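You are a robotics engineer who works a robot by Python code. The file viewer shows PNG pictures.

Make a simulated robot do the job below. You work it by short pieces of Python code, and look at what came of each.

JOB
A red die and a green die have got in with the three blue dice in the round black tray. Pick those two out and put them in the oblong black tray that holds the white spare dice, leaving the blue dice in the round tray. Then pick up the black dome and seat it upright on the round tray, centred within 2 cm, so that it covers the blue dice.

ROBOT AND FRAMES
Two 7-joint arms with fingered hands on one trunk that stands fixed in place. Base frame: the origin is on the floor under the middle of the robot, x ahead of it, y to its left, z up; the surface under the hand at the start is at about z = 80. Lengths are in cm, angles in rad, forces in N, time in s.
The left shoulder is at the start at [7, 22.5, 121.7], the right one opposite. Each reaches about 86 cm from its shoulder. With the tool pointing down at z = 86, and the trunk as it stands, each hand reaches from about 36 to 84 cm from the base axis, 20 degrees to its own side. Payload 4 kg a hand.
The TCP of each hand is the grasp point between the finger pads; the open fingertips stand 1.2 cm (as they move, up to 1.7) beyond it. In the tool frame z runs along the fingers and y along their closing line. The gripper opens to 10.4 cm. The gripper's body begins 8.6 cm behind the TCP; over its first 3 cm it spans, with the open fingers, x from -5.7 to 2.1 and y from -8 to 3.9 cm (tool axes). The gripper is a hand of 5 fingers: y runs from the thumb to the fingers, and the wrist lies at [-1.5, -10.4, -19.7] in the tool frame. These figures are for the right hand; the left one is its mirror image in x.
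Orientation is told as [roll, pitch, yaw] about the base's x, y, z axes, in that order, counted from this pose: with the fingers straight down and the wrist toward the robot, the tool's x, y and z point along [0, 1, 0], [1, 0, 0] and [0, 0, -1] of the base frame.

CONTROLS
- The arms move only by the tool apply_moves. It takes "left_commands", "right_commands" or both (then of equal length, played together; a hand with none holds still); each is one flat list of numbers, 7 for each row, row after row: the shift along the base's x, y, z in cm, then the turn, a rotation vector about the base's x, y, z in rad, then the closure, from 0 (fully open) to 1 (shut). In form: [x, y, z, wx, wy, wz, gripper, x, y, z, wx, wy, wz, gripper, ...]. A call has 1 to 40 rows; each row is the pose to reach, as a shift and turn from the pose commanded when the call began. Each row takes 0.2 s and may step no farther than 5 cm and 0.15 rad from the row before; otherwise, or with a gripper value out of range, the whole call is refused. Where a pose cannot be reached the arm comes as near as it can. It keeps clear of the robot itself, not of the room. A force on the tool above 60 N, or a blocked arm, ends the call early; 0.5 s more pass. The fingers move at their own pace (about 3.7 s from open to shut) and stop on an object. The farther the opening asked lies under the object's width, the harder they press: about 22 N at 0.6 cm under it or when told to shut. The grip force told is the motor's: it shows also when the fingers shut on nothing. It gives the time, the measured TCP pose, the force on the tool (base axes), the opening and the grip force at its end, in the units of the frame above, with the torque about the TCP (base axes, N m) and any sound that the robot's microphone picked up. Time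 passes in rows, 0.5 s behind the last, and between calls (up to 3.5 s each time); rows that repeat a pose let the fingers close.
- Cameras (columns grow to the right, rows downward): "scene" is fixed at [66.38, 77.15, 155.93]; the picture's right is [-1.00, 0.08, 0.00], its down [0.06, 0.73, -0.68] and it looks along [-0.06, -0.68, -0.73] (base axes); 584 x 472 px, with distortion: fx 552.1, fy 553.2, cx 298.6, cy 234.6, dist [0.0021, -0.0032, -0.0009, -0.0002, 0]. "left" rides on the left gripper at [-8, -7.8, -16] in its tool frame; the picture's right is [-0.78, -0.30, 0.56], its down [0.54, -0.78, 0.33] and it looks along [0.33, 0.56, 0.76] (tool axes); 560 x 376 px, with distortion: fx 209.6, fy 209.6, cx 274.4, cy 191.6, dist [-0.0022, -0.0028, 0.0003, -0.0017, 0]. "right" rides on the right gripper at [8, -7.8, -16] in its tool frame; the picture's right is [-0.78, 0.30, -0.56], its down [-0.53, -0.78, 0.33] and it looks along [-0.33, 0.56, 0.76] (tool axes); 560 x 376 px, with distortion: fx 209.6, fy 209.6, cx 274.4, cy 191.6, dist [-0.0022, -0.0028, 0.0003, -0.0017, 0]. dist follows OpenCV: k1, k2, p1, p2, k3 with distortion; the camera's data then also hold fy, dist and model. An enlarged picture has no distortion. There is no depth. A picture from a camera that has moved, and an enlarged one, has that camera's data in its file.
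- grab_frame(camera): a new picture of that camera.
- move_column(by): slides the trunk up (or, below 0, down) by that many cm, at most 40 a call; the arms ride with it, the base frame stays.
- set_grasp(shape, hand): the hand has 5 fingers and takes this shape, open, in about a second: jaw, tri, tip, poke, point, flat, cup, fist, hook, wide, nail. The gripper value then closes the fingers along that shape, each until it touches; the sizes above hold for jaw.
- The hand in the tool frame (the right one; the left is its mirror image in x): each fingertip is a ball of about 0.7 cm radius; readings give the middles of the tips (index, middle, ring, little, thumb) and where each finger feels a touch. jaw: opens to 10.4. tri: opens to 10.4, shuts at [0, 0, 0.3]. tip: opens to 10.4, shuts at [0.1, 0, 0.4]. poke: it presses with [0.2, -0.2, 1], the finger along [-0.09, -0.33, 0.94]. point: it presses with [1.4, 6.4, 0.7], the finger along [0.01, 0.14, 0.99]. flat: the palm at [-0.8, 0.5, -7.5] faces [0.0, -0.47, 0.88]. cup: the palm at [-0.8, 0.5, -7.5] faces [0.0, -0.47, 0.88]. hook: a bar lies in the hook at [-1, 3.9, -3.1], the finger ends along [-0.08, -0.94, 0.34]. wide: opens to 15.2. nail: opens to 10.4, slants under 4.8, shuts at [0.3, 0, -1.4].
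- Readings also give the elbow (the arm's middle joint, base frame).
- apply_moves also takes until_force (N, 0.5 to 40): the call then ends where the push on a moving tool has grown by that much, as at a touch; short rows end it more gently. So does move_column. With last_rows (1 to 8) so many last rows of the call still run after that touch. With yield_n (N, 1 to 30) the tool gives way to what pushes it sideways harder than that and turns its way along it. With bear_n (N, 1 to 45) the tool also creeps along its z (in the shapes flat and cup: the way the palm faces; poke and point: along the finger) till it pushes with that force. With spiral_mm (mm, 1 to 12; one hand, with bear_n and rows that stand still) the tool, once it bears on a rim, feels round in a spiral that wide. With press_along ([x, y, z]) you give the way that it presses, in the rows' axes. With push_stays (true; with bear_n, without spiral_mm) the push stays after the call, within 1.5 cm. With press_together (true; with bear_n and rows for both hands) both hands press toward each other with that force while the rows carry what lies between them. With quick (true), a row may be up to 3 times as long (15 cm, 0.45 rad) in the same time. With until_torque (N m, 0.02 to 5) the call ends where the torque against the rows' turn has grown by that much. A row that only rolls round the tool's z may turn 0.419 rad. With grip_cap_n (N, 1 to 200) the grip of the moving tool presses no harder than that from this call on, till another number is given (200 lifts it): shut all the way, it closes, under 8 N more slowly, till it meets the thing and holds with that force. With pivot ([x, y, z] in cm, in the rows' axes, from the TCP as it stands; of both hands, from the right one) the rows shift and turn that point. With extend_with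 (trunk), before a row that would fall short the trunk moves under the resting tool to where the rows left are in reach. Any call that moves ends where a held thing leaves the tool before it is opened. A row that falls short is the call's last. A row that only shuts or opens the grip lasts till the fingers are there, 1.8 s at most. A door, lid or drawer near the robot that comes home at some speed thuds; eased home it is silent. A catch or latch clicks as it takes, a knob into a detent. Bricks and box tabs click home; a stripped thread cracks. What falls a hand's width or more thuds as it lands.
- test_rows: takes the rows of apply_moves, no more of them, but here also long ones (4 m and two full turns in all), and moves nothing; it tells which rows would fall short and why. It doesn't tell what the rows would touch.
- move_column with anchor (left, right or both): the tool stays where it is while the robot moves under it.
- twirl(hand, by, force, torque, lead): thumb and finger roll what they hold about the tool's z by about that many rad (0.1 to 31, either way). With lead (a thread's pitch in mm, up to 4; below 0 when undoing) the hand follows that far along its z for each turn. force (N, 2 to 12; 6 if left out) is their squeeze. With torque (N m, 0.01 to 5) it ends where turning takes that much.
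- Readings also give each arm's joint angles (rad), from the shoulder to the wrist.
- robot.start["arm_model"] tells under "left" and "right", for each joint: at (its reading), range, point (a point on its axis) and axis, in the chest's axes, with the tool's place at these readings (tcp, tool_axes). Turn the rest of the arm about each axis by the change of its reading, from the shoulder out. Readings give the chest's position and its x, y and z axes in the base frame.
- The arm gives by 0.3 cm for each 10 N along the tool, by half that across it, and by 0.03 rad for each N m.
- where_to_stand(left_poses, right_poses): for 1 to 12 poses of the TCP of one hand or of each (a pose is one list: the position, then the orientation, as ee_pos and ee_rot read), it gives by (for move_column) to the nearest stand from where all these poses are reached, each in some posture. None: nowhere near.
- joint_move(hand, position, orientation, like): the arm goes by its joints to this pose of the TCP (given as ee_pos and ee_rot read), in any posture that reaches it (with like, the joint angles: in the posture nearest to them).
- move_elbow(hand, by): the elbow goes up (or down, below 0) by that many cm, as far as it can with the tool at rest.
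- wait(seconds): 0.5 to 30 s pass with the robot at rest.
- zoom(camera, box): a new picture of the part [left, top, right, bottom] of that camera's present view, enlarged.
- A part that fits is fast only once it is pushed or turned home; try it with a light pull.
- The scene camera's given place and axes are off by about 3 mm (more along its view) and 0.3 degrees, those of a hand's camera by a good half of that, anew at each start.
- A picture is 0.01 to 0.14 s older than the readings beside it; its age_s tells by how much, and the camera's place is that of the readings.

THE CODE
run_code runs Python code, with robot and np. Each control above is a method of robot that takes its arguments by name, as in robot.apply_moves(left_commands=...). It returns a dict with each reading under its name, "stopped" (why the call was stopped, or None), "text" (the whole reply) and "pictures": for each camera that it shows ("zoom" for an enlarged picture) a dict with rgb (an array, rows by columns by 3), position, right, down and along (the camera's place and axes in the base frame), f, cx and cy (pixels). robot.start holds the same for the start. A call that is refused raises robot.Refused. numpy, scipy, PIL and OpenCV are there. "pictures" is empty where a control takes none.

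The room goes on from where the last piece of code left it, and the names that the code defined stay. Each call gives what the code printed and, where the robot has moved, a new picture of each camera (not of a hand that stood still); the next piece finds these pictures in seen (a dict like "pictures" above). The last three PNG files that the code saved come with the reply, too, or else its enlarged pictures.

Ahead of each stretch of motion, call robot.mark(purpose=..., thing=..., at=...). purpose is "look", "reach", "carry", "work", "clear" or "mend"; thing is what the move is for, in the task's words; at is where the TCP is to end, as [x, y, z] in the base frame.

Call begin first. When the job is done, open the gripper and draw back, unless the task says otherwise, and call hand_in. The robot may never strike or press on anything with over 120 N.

Request:
begin()

```text
The code runs in /workdir/runs/start0.
t: 0.0
left_ee_pos: [44.35, 42.03, 116.39]
left_ee_rot: [0.0, 0.0, 0.0]
left_contact_force: [-0.4, 0.0, -0.1]
left_torque: [0.03, 0.0, 0.02]
left_grip_width: 10.36
left_grip_force: 0.1
left_shape: jaw
left_fingertips: [[-0.6, 5.82, 0.35], [1.11, 5.92, 0.4], [2.72, 6.01, 0.06], [4.28, 5.74, -1.87], [0.04, -6.01, 0.18]]
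left_joint angles: [0.375, 1.524, 0.154, 2.037, 1.477, -1.487, 0.459]
left_elbow: [9.52, 55.79, 121.03]
right_ee_pos: [54.43, -0.81, 107.32]
right_ee_rot: [-0.001, 0.001, 0.002]
right_contact_force: [-0.9, 0.7, 0.0]
right_torque: [-0.03, 0.04, 0.05]
right_grip_width: 10.37
right_grip_force: 0.0
right_shape: jaw
right_fingertips: [[0.6, 5.83, 0.3], [-1.07, 5.89, 0.37], [-2.85, 5.9, 0.03], [-4.32, 5.71, -1.91], [-0.05, -5.98, 0.26]]
right_joint angles: [1.78, 0.374, -1.648, 1.819, -2.025, 1.452, -1.653]
right_elbow: [37.8, -32.72, 128.16]
trunk travel left (down, up): [-71.2, 22.8]
chest position: [0.02, 0.03, 121.68]
chest axes: [[1.0, -0.0002, -0.0002], [0.0002, 1.0, -0.0002], [0.0002, 0.0002, 1.0]]
at 0 s; pictures: scene, right, left
```

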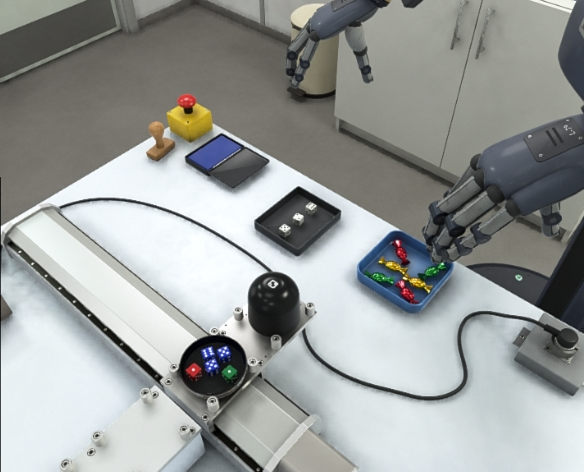

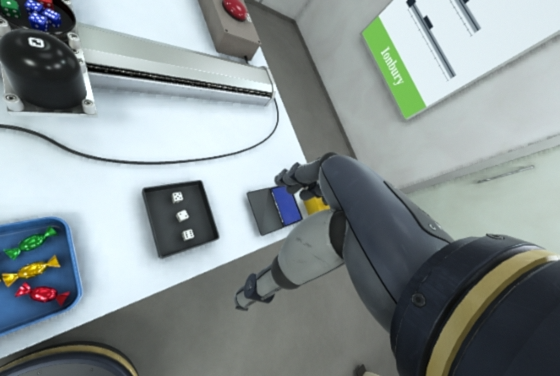

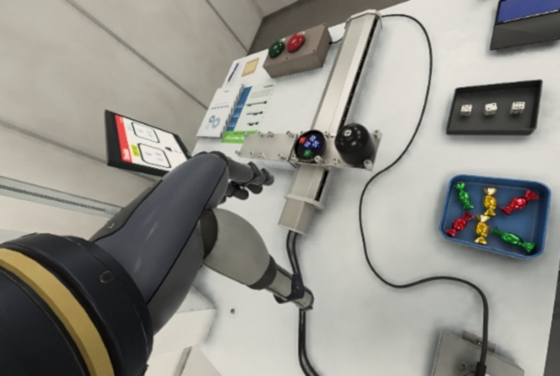

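```python
import numpy as np, cv2
from PIL import Image
print(robot.start.keys())
for k,v in robot.start['pictures'].items():
    print(k,{a:b for a,b in v.items() if a!='rgb'})
z1=robot.zoom(camera='scene',box=[160,255,330,425])
print({a:b for a,b in z1['pictures']['zoom'].items() if a!='rgb'}, z1['text'])
z2=robot.zoom(camera='scene',box=[240,170,360,270])
z3=robot.zoom(camera='left',box=[280,105,400,190])
```

```text
dict_keys(['stopped', 'text', 't', 'left_ee_pos', 'left_ee_rot', 'left_contact_force', 'left_torque', 'left_grip_width', 'left_grip_force', 'left_shape', 'left_fingertips', 'left_joint angles', 'left_elbow', 'right_ee_pos', 'right_ee_rot', 'right_contact_force', 'right_torque', 'right_grip_width', 'right_grip_force', 'right_shape', 'right_fingertips', 'right_joint angles', 'right_elbow', 'trunk travel left (down, up)', 'chest position', 'chest axes', 'pictures', 'arm_model'])
scene {'position': array([ 66.38,  77.15, 155.93]), 'right': array([-0.9966,  0.082 ,  0.    ]), 'down': array([ 0.0602,  0.7319, -0.6788]), 'along': array([-0.0557, -0.6765, -0.7343]), 'f': 552.1, 'cx': 298.6, 'cy': 234.6, 'fy': 553.2, 'dist': array([ 0.0021, -0.0032, -0.0009, -0.0002,  0.    ]), 'model': 'radial', 'age_s': 0.117}
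right {'position': array([ 46.79,   7.24, 123.27]), 'right': array([ 0.2952, -0.7767,  0.5564]), 'down': array([-0.7778, -0.5335, -0.3322]), 'along': array([ 0.5549, -0.3347, -0.7616]), 'f': 209.6, 'cx': 274.4, 'cy': 191.6, 'fy': 209.6, 'dist': array([-0.0022, -0.0028,  0.0003, -0.0017,  0.    ]), 'model': 'radial', 'age_s': 0.05}
left {'position': array([ 36.44,  33.91, 132.44]), 'right': array([-0.2952, -0.776 , -0.5573]), 'down': array([-0.7769,  0.5345, -0.3329]), 'along': array([ 0.5562,  0.3347, -0.7607]), 'f': 209.6, 'cx': 274.4, 'cy': 191.6, 'fy': 209.6, 'dist': array([-0.0022, -0.0028,  0.0003, -0.0017,  0.    ]), 'model': 'radial', 'age_s': 0.034}
{'position': array([ 66.38,  77.15, 155.93]), 'right': array([-0.9966,  0.082 ,  0.    ]), 'down': array([ 0.0602,  0.7319, -0.6788]), 'along': array([-0.0557, -0.6765, -0.7343]), 'f': 1544.0, 'cx': 441.8, 'cy': -57.0, 'age_s': 0.117} 2.80 times; it has an f, cx and cy of its own
at 0 s; pictures: 002_zoom.png, 003_zoom.png, 004_zoom.png
```

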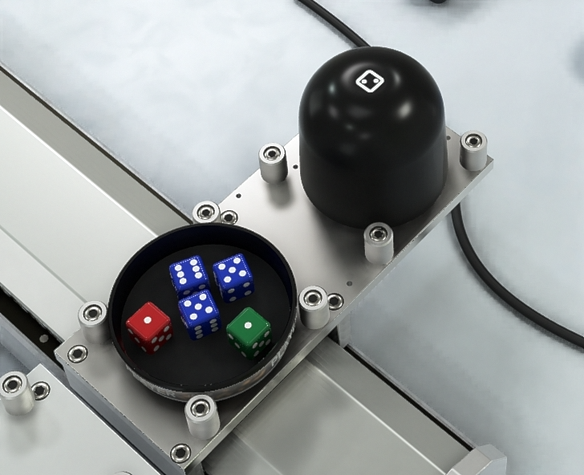

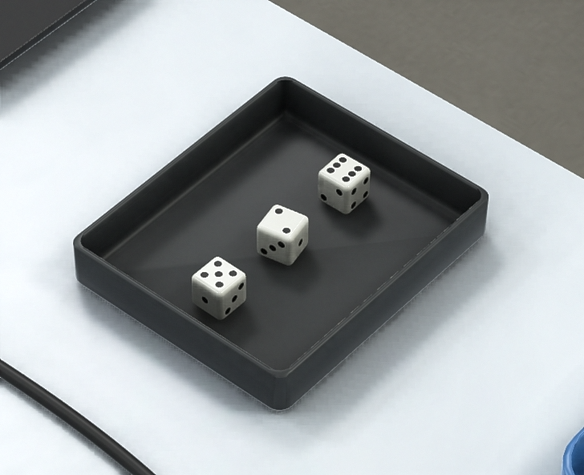

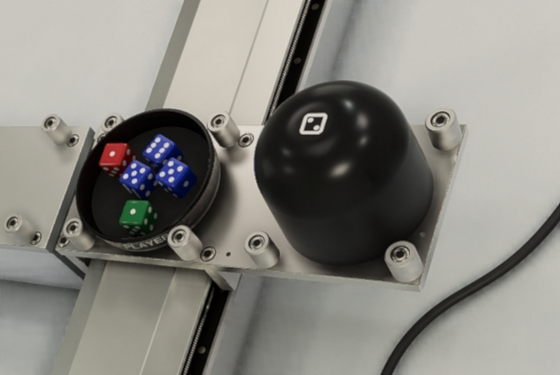

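```python
def Z(cam,box,name=None):
    p=robot.zoom(camera=cam,box=box)['pictures']['zoom']
    if name: Image.fromarray(p['rgb']).resize((p['rgb'].shape[1]*2,p['rgb'].shape[0]*2),Image.BICUBIC).save(name)
    return p
sA=Z('scene',[165,325,262,415],'a.png')
lA=Z('left',[288,120,336,170],'b.png')
rA=Z('right',[0,0,105,70],'c.png')
for p in (sA,lA,rA): print({a:b for a,b in p.items() if a!='rgb'},p['rgb'].shape)
```

```text
{'position': array([ 66.38,  77.15, 155.93]), 'right': array([-0.9966,  0.082 ,  0.    ]), 'down': array([ 0.0602,  0.7319, -0.6788]), 'along': array([-0.0557, -0.6765, -0.7343]), 'f': 2916.2, 'cx': 741.5, 'cy': -476.8, 'age_s': 0.117} (475, 584, 3)
{'position': array([ 36.44,  33.91, 132.44]), 'right': array([-0.2952, -0.776 , -0.5573]), 'down': array([-0.7769,  0.5345, -0.3329]), 'along': array([ 0.5562,  0.3347, -0.7607]), 'f': 1572.2, 'cx': -3.0, 'cy': 537.7, 'age_s': 0.034} (375, 560, 3)
{'position': array([ 46.79,   7.24, 123.27]), 'right': array([ 0.2952, -0.7767,  0.5564]), 'down': array([-0.7778, -0.5335, -0.3322]), 'along': array([ 0.5549, -0.3347, -0.7616]), 'f': 1063.8, 'cx': 1418.9, 'cy': 994.5, 'age_s': 0.05} (375, 560, 3)
at 0 s; pictures: a.png, b.png, c.png
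```

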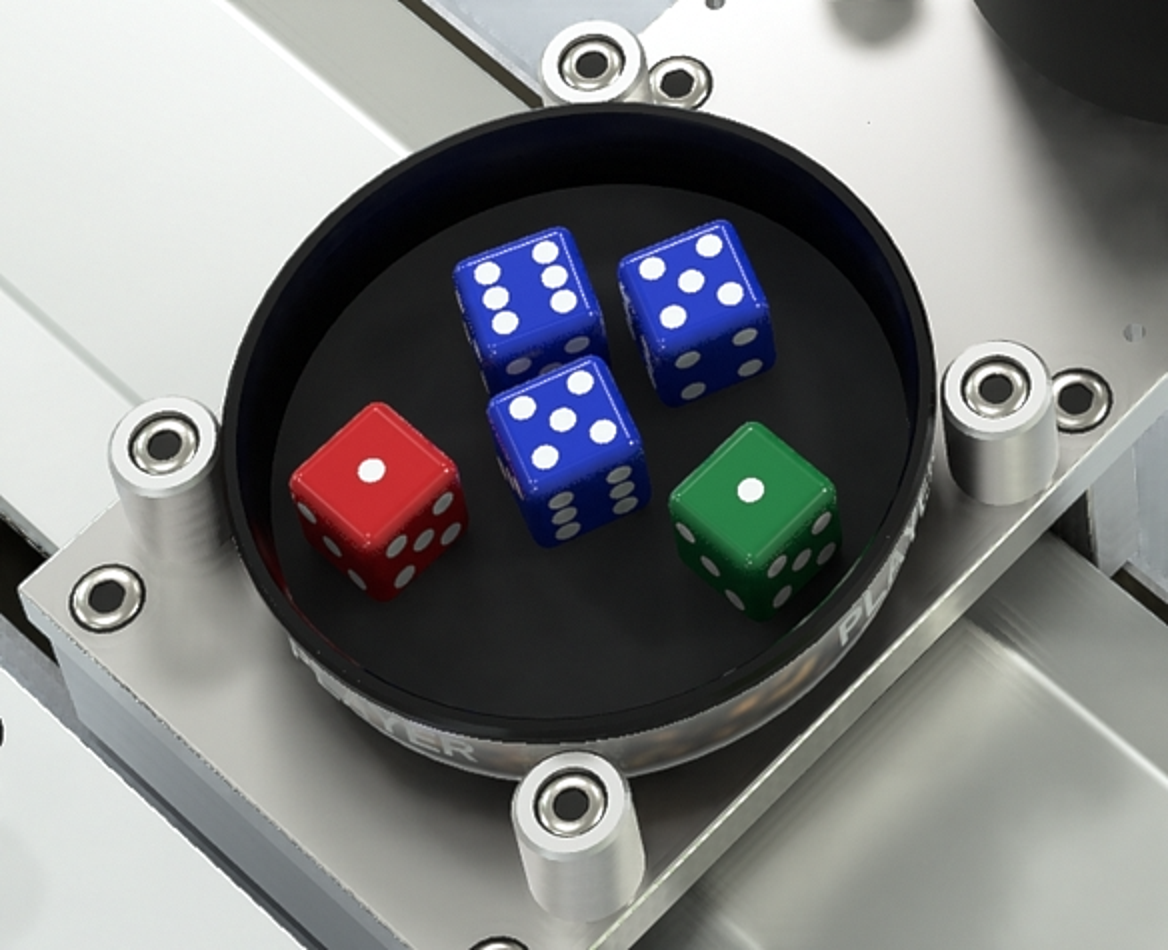

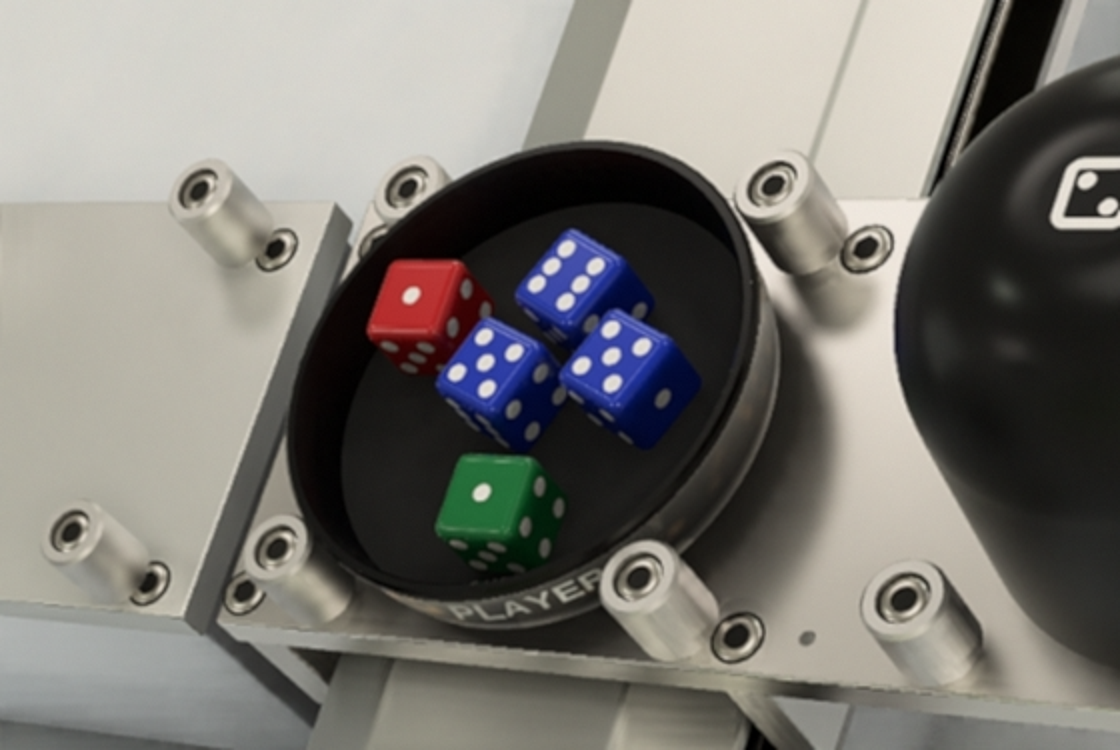

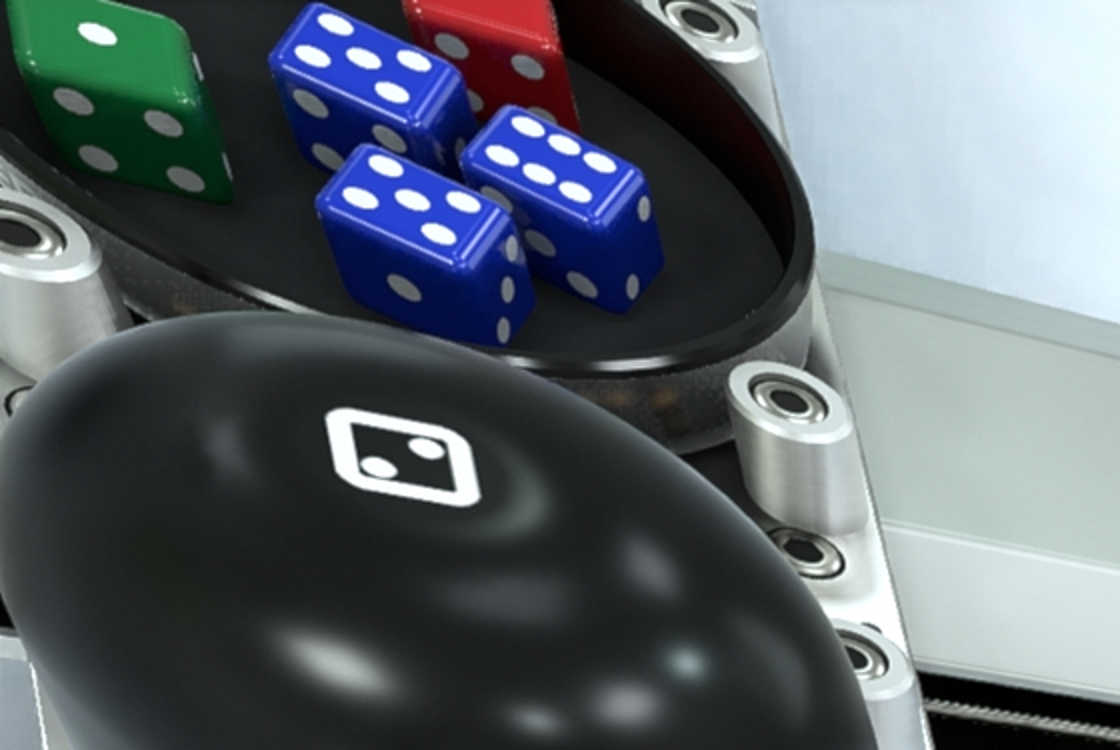

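```python
def ray(p,u,v,s=1):
    if s!=1: u=(u+0.5)/s-0.5; v=(v+0.5)/s-0.5
    x=(u-p['cx'])/p['f']; y=(v-p['cy'])/p.get('fy',p['f'])
    if 'dist' in p:
        K=np.array([[p['f'],0,p['cx']],[0,p['fy'],p['cy']],[0,0,1]])
        x,y=cv2.undistortPoints(np.array([[[u,v]]],float),K,np.array(p['dist']))[0,0]
    d=np.array(p['along'])+x*np.array(p['right'])+y*np.array(p['down'])
    return np.array(p['position'],float),d/np.linalg.norm(d)
def tri(rays):
    A=np.zeros((3,3));b=np.zeros(3)
    for o,d in rays:
        M=np.eye(3)-np.outer(d,d);A+=M;b+=M@o
    X=np.linalg.solve(A,b)
    return X,[round(float(np.linalg.norm(np.cross(X-o,d))),2) for o,d in rays]
def onz(r,z):
    o,d=r;return o+d*(z-o[2])/d[2]
def proj(p,X,s=1):
    X=np.atleast_2d(X)-p['position']
    x=X@p['right']/(X@p['along']);y=X@p['down']/(X@p['along'])
    uv=np.c_[x*p['f']+p['cx'],y*p.get('fy',p['f'])+p['cy']]
    return (uv+0.5)*s-0.5
np.set_printoptions(precision=2,suppress=True)
M={'red':[(371,470),(411,295),None],'green':[(750,489),(482,492),(97,34)],'b5mid':[(562,419),(486,362),(364,57)],'b5':[(691,280),(611,356),(412,199)],
'postN':[(592,65),(774,185),(790,402)],'postW':[(163,445),(408,187),(700,20)],'postE':[(996,388),(640,579),(15,232)],'postS':[(571,803),(277,548),None],
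'screwN':[(678,83),(867,247),(807,553)],'screwE':[(1077,399),(738,636),None]}
for k,v in M.items():
    rs=[ray(p,*uv,2) for p,uv in zip((sA,lA,rA),v) if uv]
    print(k,*tri(rs), 'SL',tri(rs[:2])[0], ('SR',tri([rs[0],rs[2]])[0],'LR',tri(rs[1:])[0]) if len(rs)==3 else '')
s1=z1['pictures']['zoom'];s2=z2['pictures']['zoom'];l1=z3['pictures']['zoom']
print('dome top',tri([ray(s1,370,81),ray(l1,313,124),ray(rA,402,457,2)]))
lB=Z('left',[440,70,550,145],'a.png')
rB=Z('right',[130,172,235,262],'b.png')
lC=Z('left',[190,10,390,170],'c.png')
```

```text
red [77.24 39.44 89.49] [0.23, 0.23] SL [77.24 39.44 89.49] 
green [72.32 40.19 89.7 ] [0.3, 0.19, 0.16] SL [72.46 40.08 89.48] ('SR', array([72.38, 40.19, 89.82]), 'LR', array([72.07, 40.17, 89.81]))
b5mid [74.7  39.02 89.71] [0.3, 0.21, 0.16] SL [74.85 38.9  89.48] ('SR', array([74.76, 39.03, 89.84]), 'LR', array([74.42, 39.  , 89.83]))
b5 [73.09 37.15 89.72] [0.3, 0.2, 0.15] SL [73.23 37.03 89.5 ] ('SR', array([73.15, 37.15, 89.85]), 'LR', array([72.84, 37.15, 89.82]))
postN [74.5  33.43 89.2 ] [0.3, 0.2, 0.16] SL [74.66 33.28 88.95] ('SR', array([74.56, 33.45, 89.33]), 'LR', array([74.21, 33.43, 89.34]))
postW [79.81 38.7  89.19] [0.32, 0.2, 0.19] SL [79.99 38.57 88.96] ('SR', array([79.86, 38.72, 89.32]), 'LR', array([79.46, 38.67, 89.34]))
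postE [69.24 38.7  89.18] [0.28, 0.22, 0.14] SL [69.36 38.59 88.93] ('SR', array([69.31, 38.71, 89.31]), 'LR', array([69.01, 38.7 , 89.28]))
postS [74.67 43.88 88.97] [0.22, 0.22] SL [74.67 43.88 88.97] 
screwN [73.53 32.74 87.56] [0.29, 0.21, 0.15] SL [73.68 32.59 87.32] ('SR', array([73.59, 32.75, 87.69]), 'LR', array([73.28, 32.75, 87.67]))
screwE [68.38 37.87 87.29] [0.2, 0.2] SL [68.38 37.87 87.29] 
dome top (array([65.86, 30.1 , 94.89]), [0.25, 0.18, 0.13])
at 0 s; pictures: a.png, b.png, c.png
```

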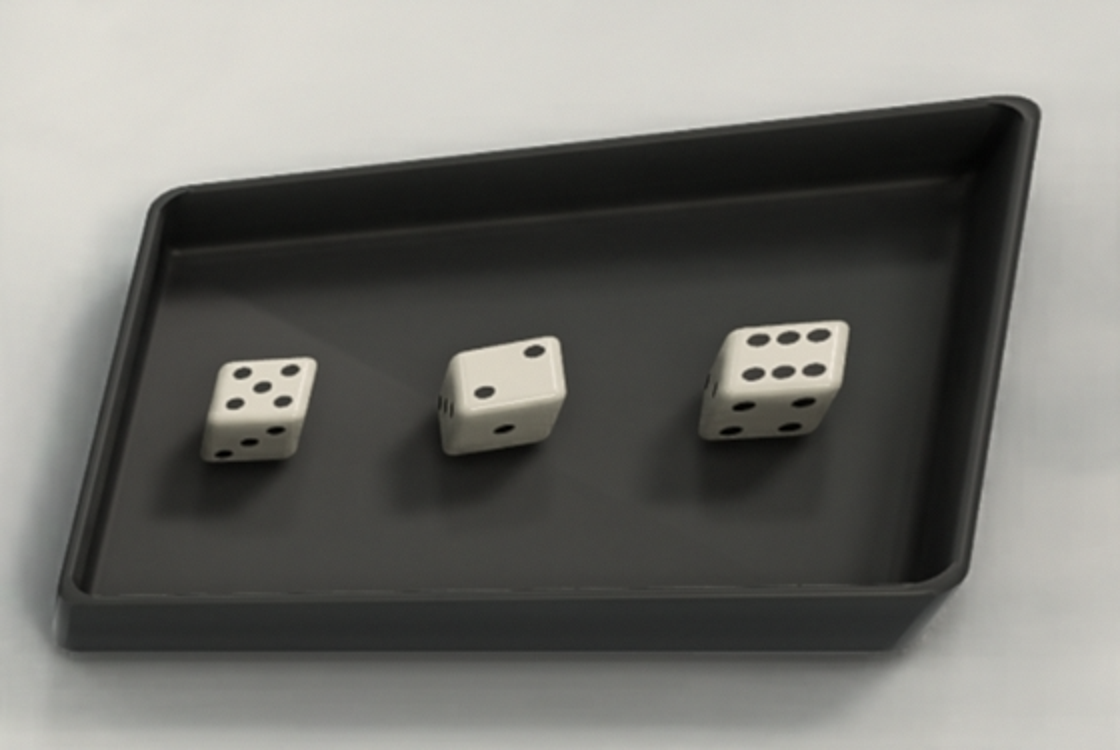

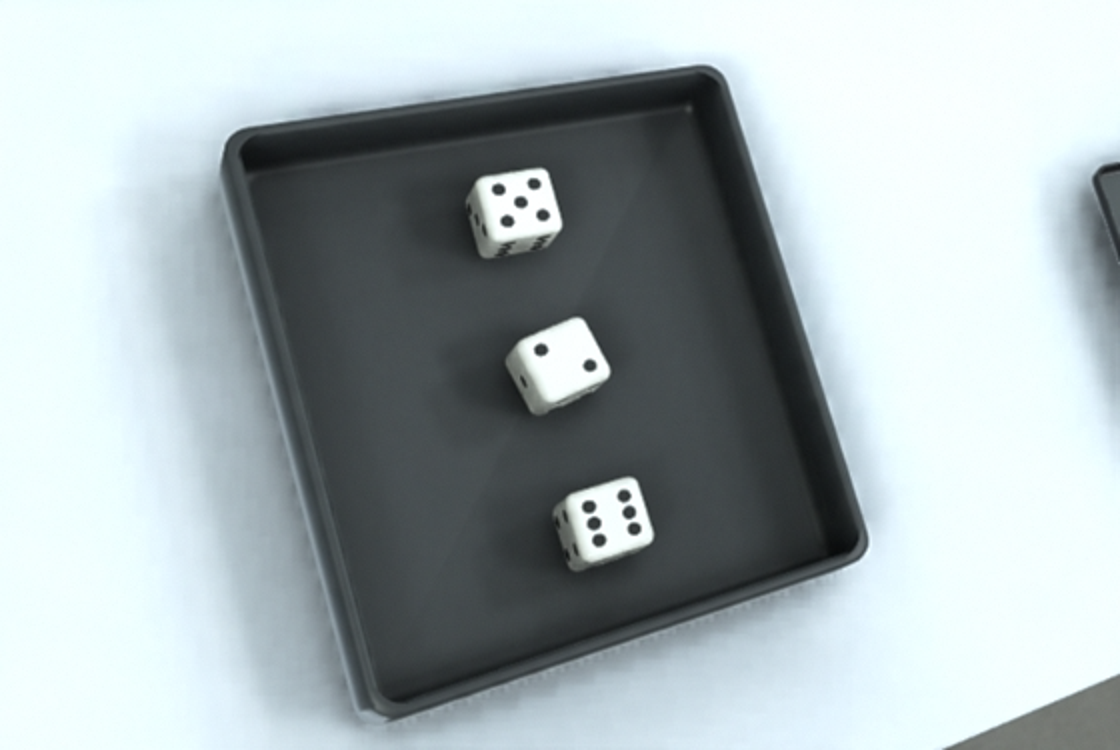

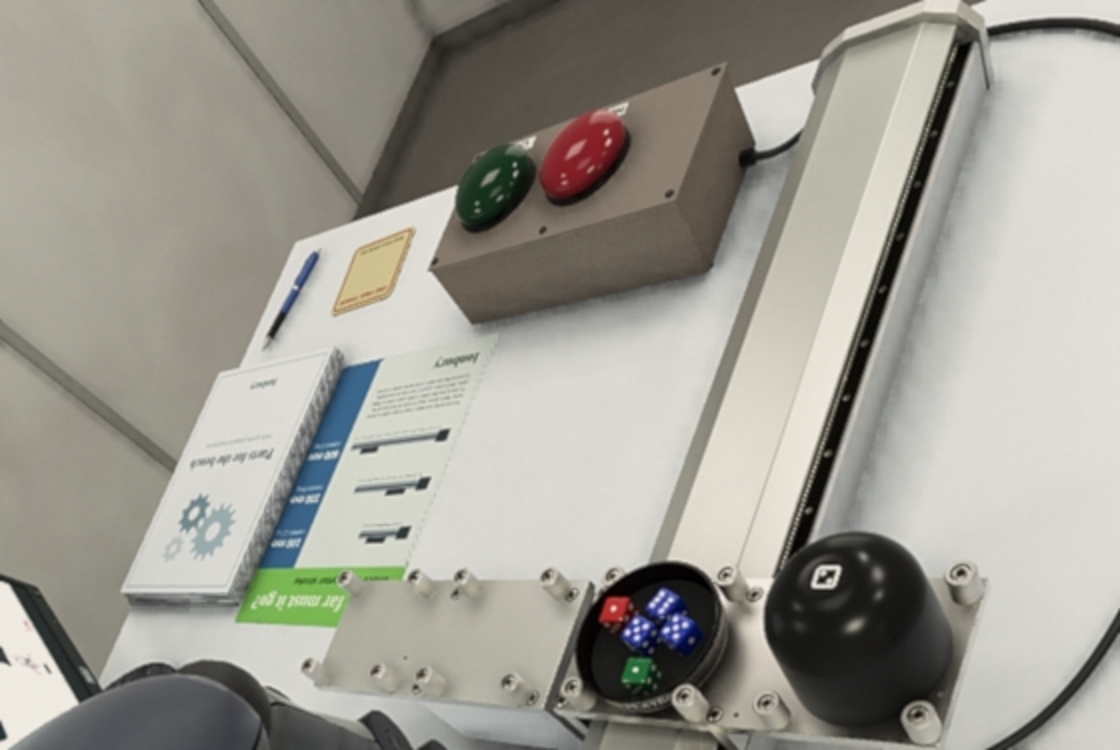

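```python
p=Z('left',[100,105,195,180],'a.png')
p=Z('left',[262,25,322,70],'b.png')
p=Z('scene',[0,190,360,472],'c.png')
```

```text
at 0 s; pictures: a.png, b.png, c.png
```

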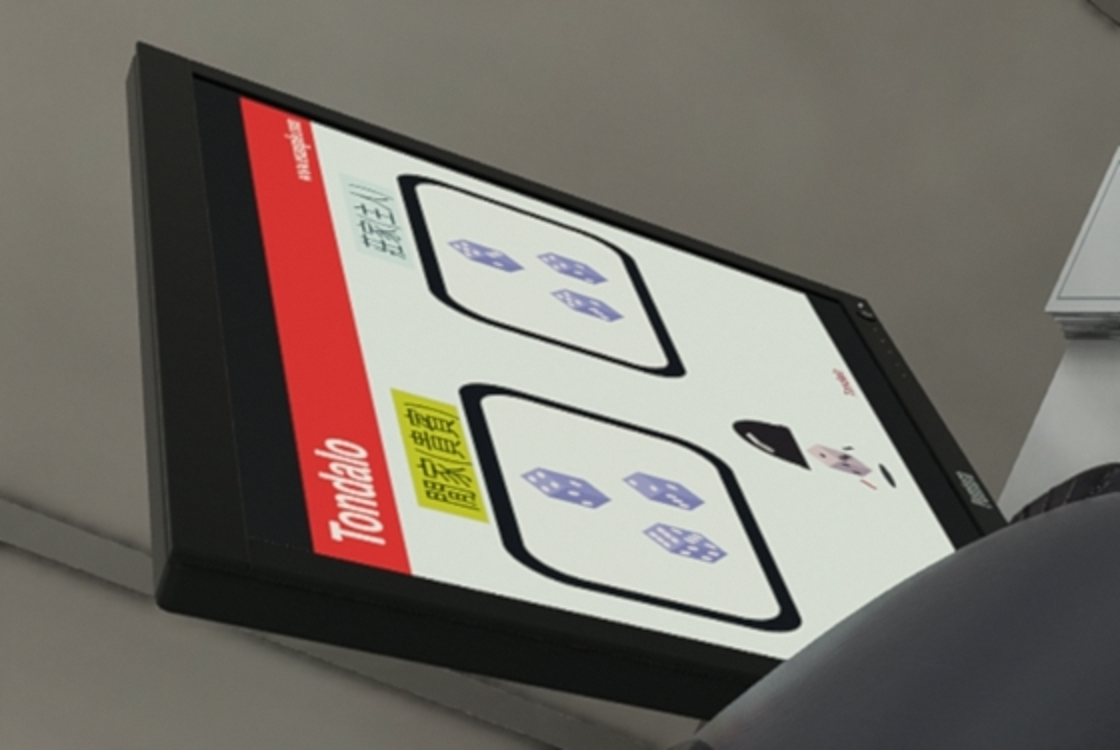

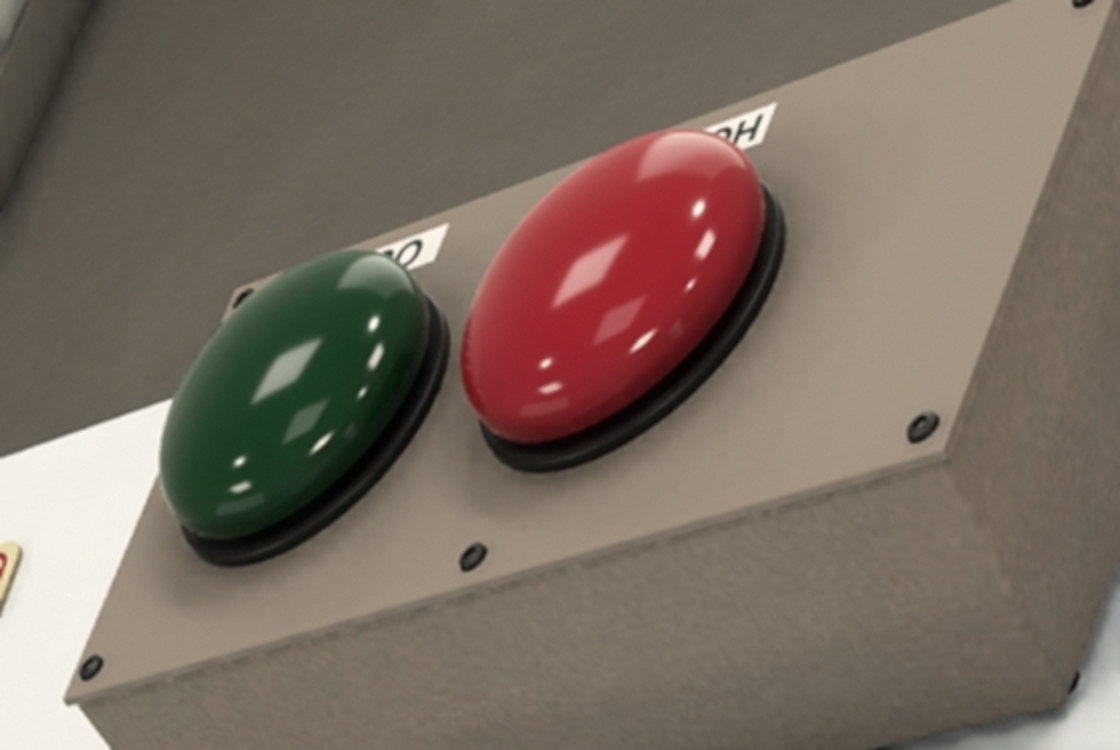

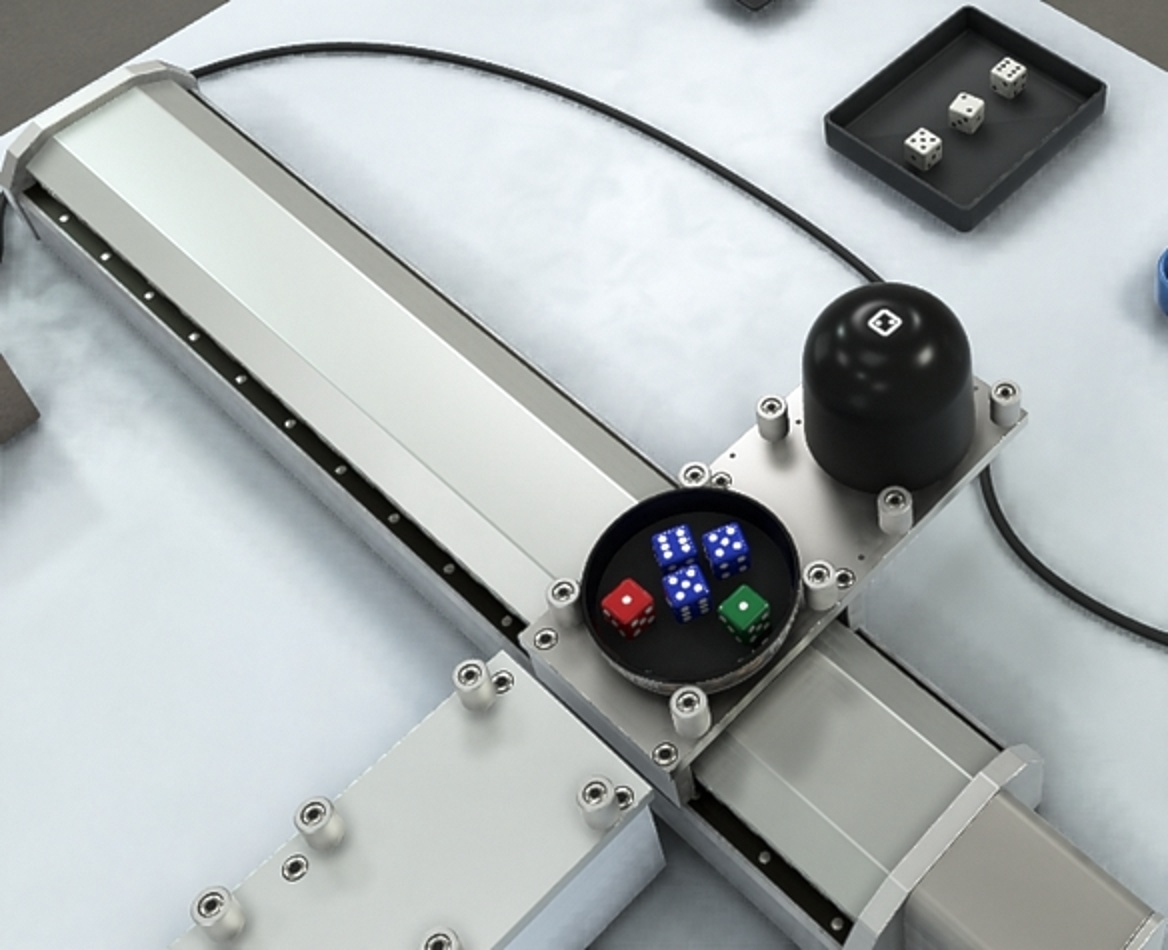

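```python
from scipy.optimize import least_squares
from scipy.spatial.transform import Rotation as Rot
obs=[] # name, cam key, picture, u,v,s
for k,v in M.items():
    for c,p,uv in zip('SLR',(sA,lA,rA),v):
        if uv: obs.append((k,c,p,uv[0],uv[1],2))
obs+= [('dome','S',s1,370,81,1),('dome','L',l1,313,124,1),('dome','R',rA,402,457,2),
('w5','S',s2,218.5,274,1),('w5','L',lB,262,387,2),('w5','R',rB,521,202,2),
('w2','S',s2,282.5,221,1),('w2','L',lB,509.5,372,2),('w2','R',rB,565.5,358,2),
('w6','S',s2,344,169.5,1),('w6','L',lB,786,354.5,2),('w6','R',rB,611.5,518,2)]
names=sorted(set(o[0] for o in obs))
def corr(p,d):
    q=dict(p);R=Rot.from_rotvec(d[3:]).as_matrix()
    q['position']=np.array(p['position'])+d[:3]
    for a in('right','down','along'):q[a]=R@np.array(p[a])
    return q
X0=np.array([tri([ray(o[2],*o[3:]) for o in obs if o[0]==n])[0] for n in names])
def res(x):
    D=dict(zip('SLR',x[:18].reshape(3,6)));X=x[18:].reshape(-1,3);r=[]
    for n,c,p,u,v,s in obs:
        o,d=ray(corr(p,D[c]),u,v,s);r+=list(np.cross(X[names.index(n)]-o,d)/0.02)
    for c,k in zip('SLR',(1,.6,.6)):
        r+=list(D[c][:3]/(0.3*k))+list(D[c][3:]/(0.005*k))
    return r
sol=least_squares(res,np.r_[np.zeros(18),X0.ravel()])
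D=dict(zip('SLR',sol.x[:18].reshape(3,6)));P=dict(zip(names,sol.x[18:].reshape(-1,3)))
for c in D: print(c,D[c][:3],np.degrees(D[c][3:]))
for n in P: print(n,P[n])
print(sol.cost)
sAc,lAc,rAc=corr(sA,D['S']),corr(lA,D['L']),corr(rA,D['R'])
s1c,s2c,l1c,lBc,rBc=corr(s1,D['S']),corr(s2,D['S']),corr(l1,D['L']),corr(lB,D['L']),corr(rB,D['R'])
def ortho(p,z,c,half,n=900):
    # up = +x, left=+y
    g=np.linspace(half,-half,n);Xg,Yg=np.meshgrid(c[0]+g,c[1]+g,indexing='ij')
    uv=proj(p,np.c_[Xg.ravel(),Yg.ravel(),np.full(n*n,z)]).astype(np.float32).reshape(n,n,2)
    im=cv2.remap(p['rgb'],uv[...,0],uv[...,1],cv2.INTER_CUBIC)
    im=(255*(im/255.)**0.6).astype(np.uint8)
    for k in range(int(np.ceil(c[0]-half)),int(c[0]+half)+1):
        r=int((c[0]+half-k)/(2*half)*(n-1));im[r,::3]=(255,255,0);cv2.putText(im,str(k),(2,r-2),0,0.45,(255,255,0),1)
    for k in range(int(np.ceil(c[1]-half)),int(c[1]+half)+1):
        r=int((c[1]+half-k)/(2*half)*(n-1));im[::3,r]=(255,255,0);cv2.putText(im,str(k),(r+2,12),0,0.45,(255,255,0),1)
    return im
zt=P['red'][2]
Image.fromarray(ortho(sAc,zt,(74.5,38.5),7)).save('a.png')
Image.fromarray(ortho(lAc,zt,(74.5,38.5),7)).save('b.png')
Image.fromarray(ortho(rBc,P['w2'][2],P['w2'],9)).save('c.png')
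```

```text
S [-0.03  0.03 -0.15] [0.14 0.24 0.09]
L [ 0.09  0.08 -0.01] [ 0.07 -0.07  0.02]
R [-0.08 -0.09  0.06] [-0.04 -0.04 -0.02]
b5 [73.08 37.29 89.64]
b5mid [74.69 39.17 89.63]
dome [65.87 30.24 94.79]
green [72.31 40.34 89.63]
postE [69.22 38.85 89.1 ]
postN [74.5  33.57 89.1 ]
postS [74.51 44.12 89.13]
postW [79.79 38.85 89.12]
red [77.06 39.71 89.64]
screwE [68.25 38.13 87.45]
screwN [73.53 32.88 87.46]
w2 [60.29  4.87 81.92]
w5 [62.99  7.57 81.94]
w6 [57.6   2.19 81.94]
4.544556853688251
at 0 s; pictures: a.png, b.png, c.png
```

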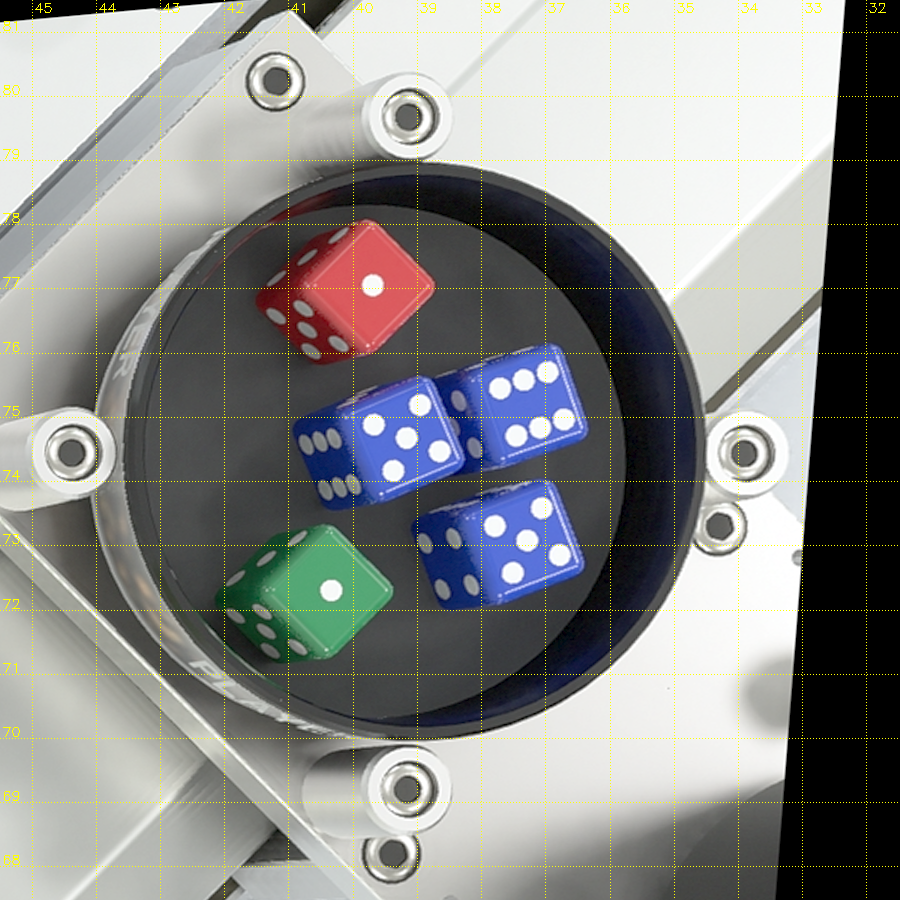

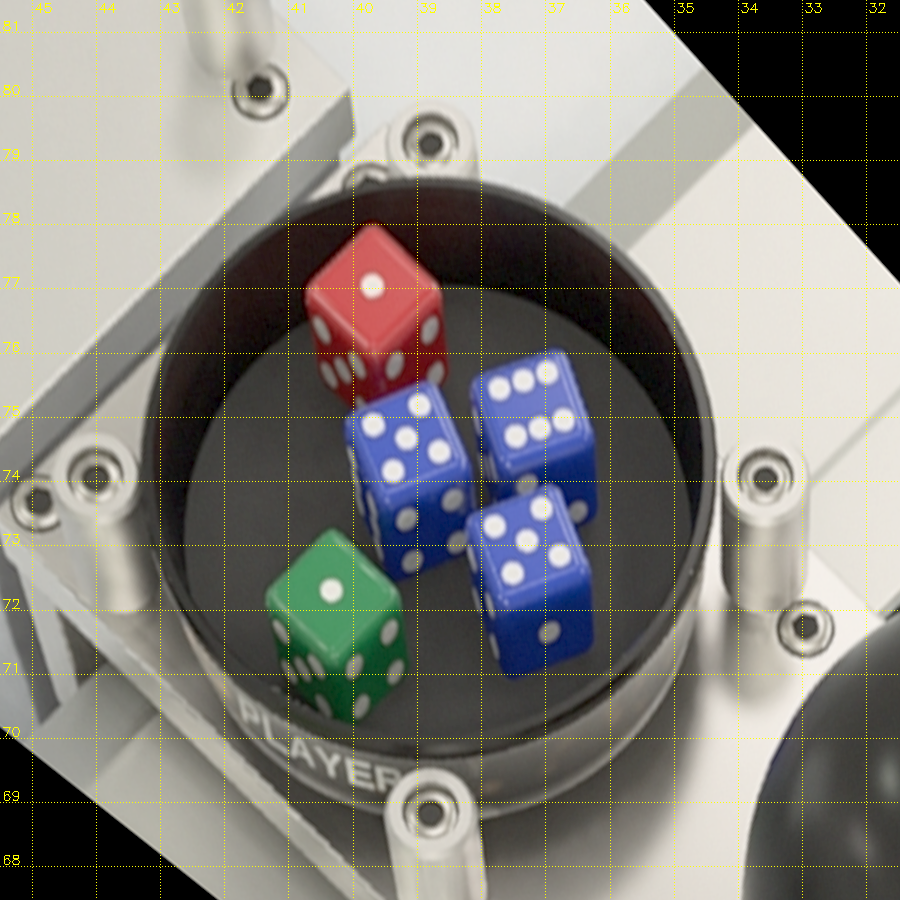

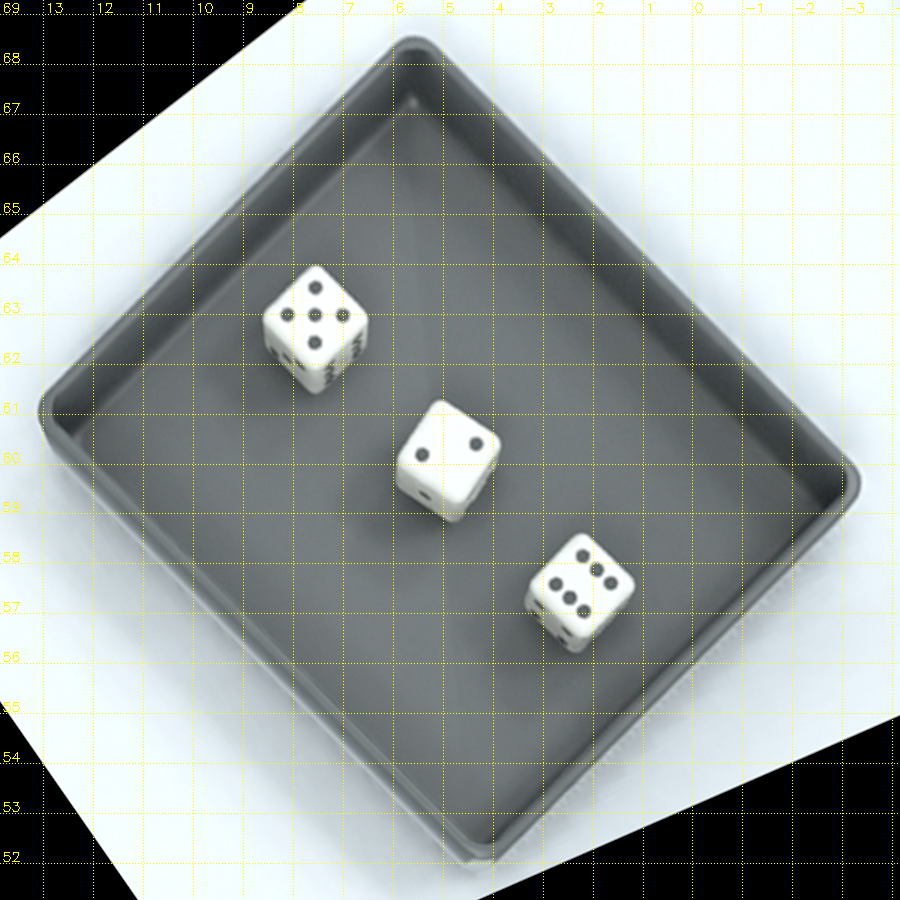

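```python
import pprint
am=robot.start['arm_model']['left']; pprint.pprint(am,width=200)
for nm,pos,yaws in (('red',[77.06,39.71,89.3],(-45,-55,-65,125)),('green',[72.31,40.34,89.3],(45,55)),('dome',[65.87,30.24,91],(0,45,-45)),('domeT',[74.5,38.85,92],(0,45,-45)),('ob',[58.5,7,81.6],(-45,0,45))):
    for y in yaws:
        r=robot.where_to_stand(left_poses=[pos+[0,0,float(np.radians(y))]])
        print(nm,y,r['text'])
sD=Z('scene',[230,258,330,352],'a.png');lD=Z('left',[325,115,390,175],'b.png');rD=Z('right',[0,15,110,120],'c.png')
```

```text
{'at': [0.3749, 1.52297, 0.15376, 2.03593, 1.47655, -1.48667, 0.45902],
 'axis': [[0.0, -1.0, -0.0002], [0.9305, -0.0001, 0.3663], [-0.0175, -0.9989, 0.0444], [0.504, -0.0472, -0.8624], [-0.7639, 0.4416, -0.4706], [-0.3538, -0.8964, -0.2668], [-0.602, -0.0001, 0.7985]],
 'point': [[6.98, 15.48, 0.01], [6.98, 22.48, 0.01], [7.15, 32.37, -0.43], [9.29, 55.46, -0.44], [17.67, 52.87, 4.6], [33.77, 43.56, 14.52], [37.08, 43.56, 10.12]],
 'range': [[-1.15192, 2.96706], [-0.40143, 2.56563], [-2.56563, 2.56563], [0.03491, 2.51327], [-2.86234, 2.86234], [-2.00713, 2.00713], [-3.00197, 3.00197]],
 'slides': [False, False, False, False, False, False, False],
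 'tcp': [44.22, 42.06, -5.21],
 'tool_axes': [[0.0001, 1.0, 0.0001], [1.0, -0.0001, 0.0002], [0.0002, 0.0001, -1.0]]}
red -45 by: None
red -55 by: None
red -65 by: None
red 125 by: None
green 45 by: -10.0
green 55 by: -10.0
dome 0 by: 0.0
dome 45 by: 0.0
dome -45 by: -10.0
domeT 0 by: -10.0
domeT 45 by: -10.0
domeT -45 by: None
ob -45 by: 0.0
ob 0 by: 0.0
ob 45 by: 0.0
at 0 s; pictures: scene, a.png, b.png, c.png
```

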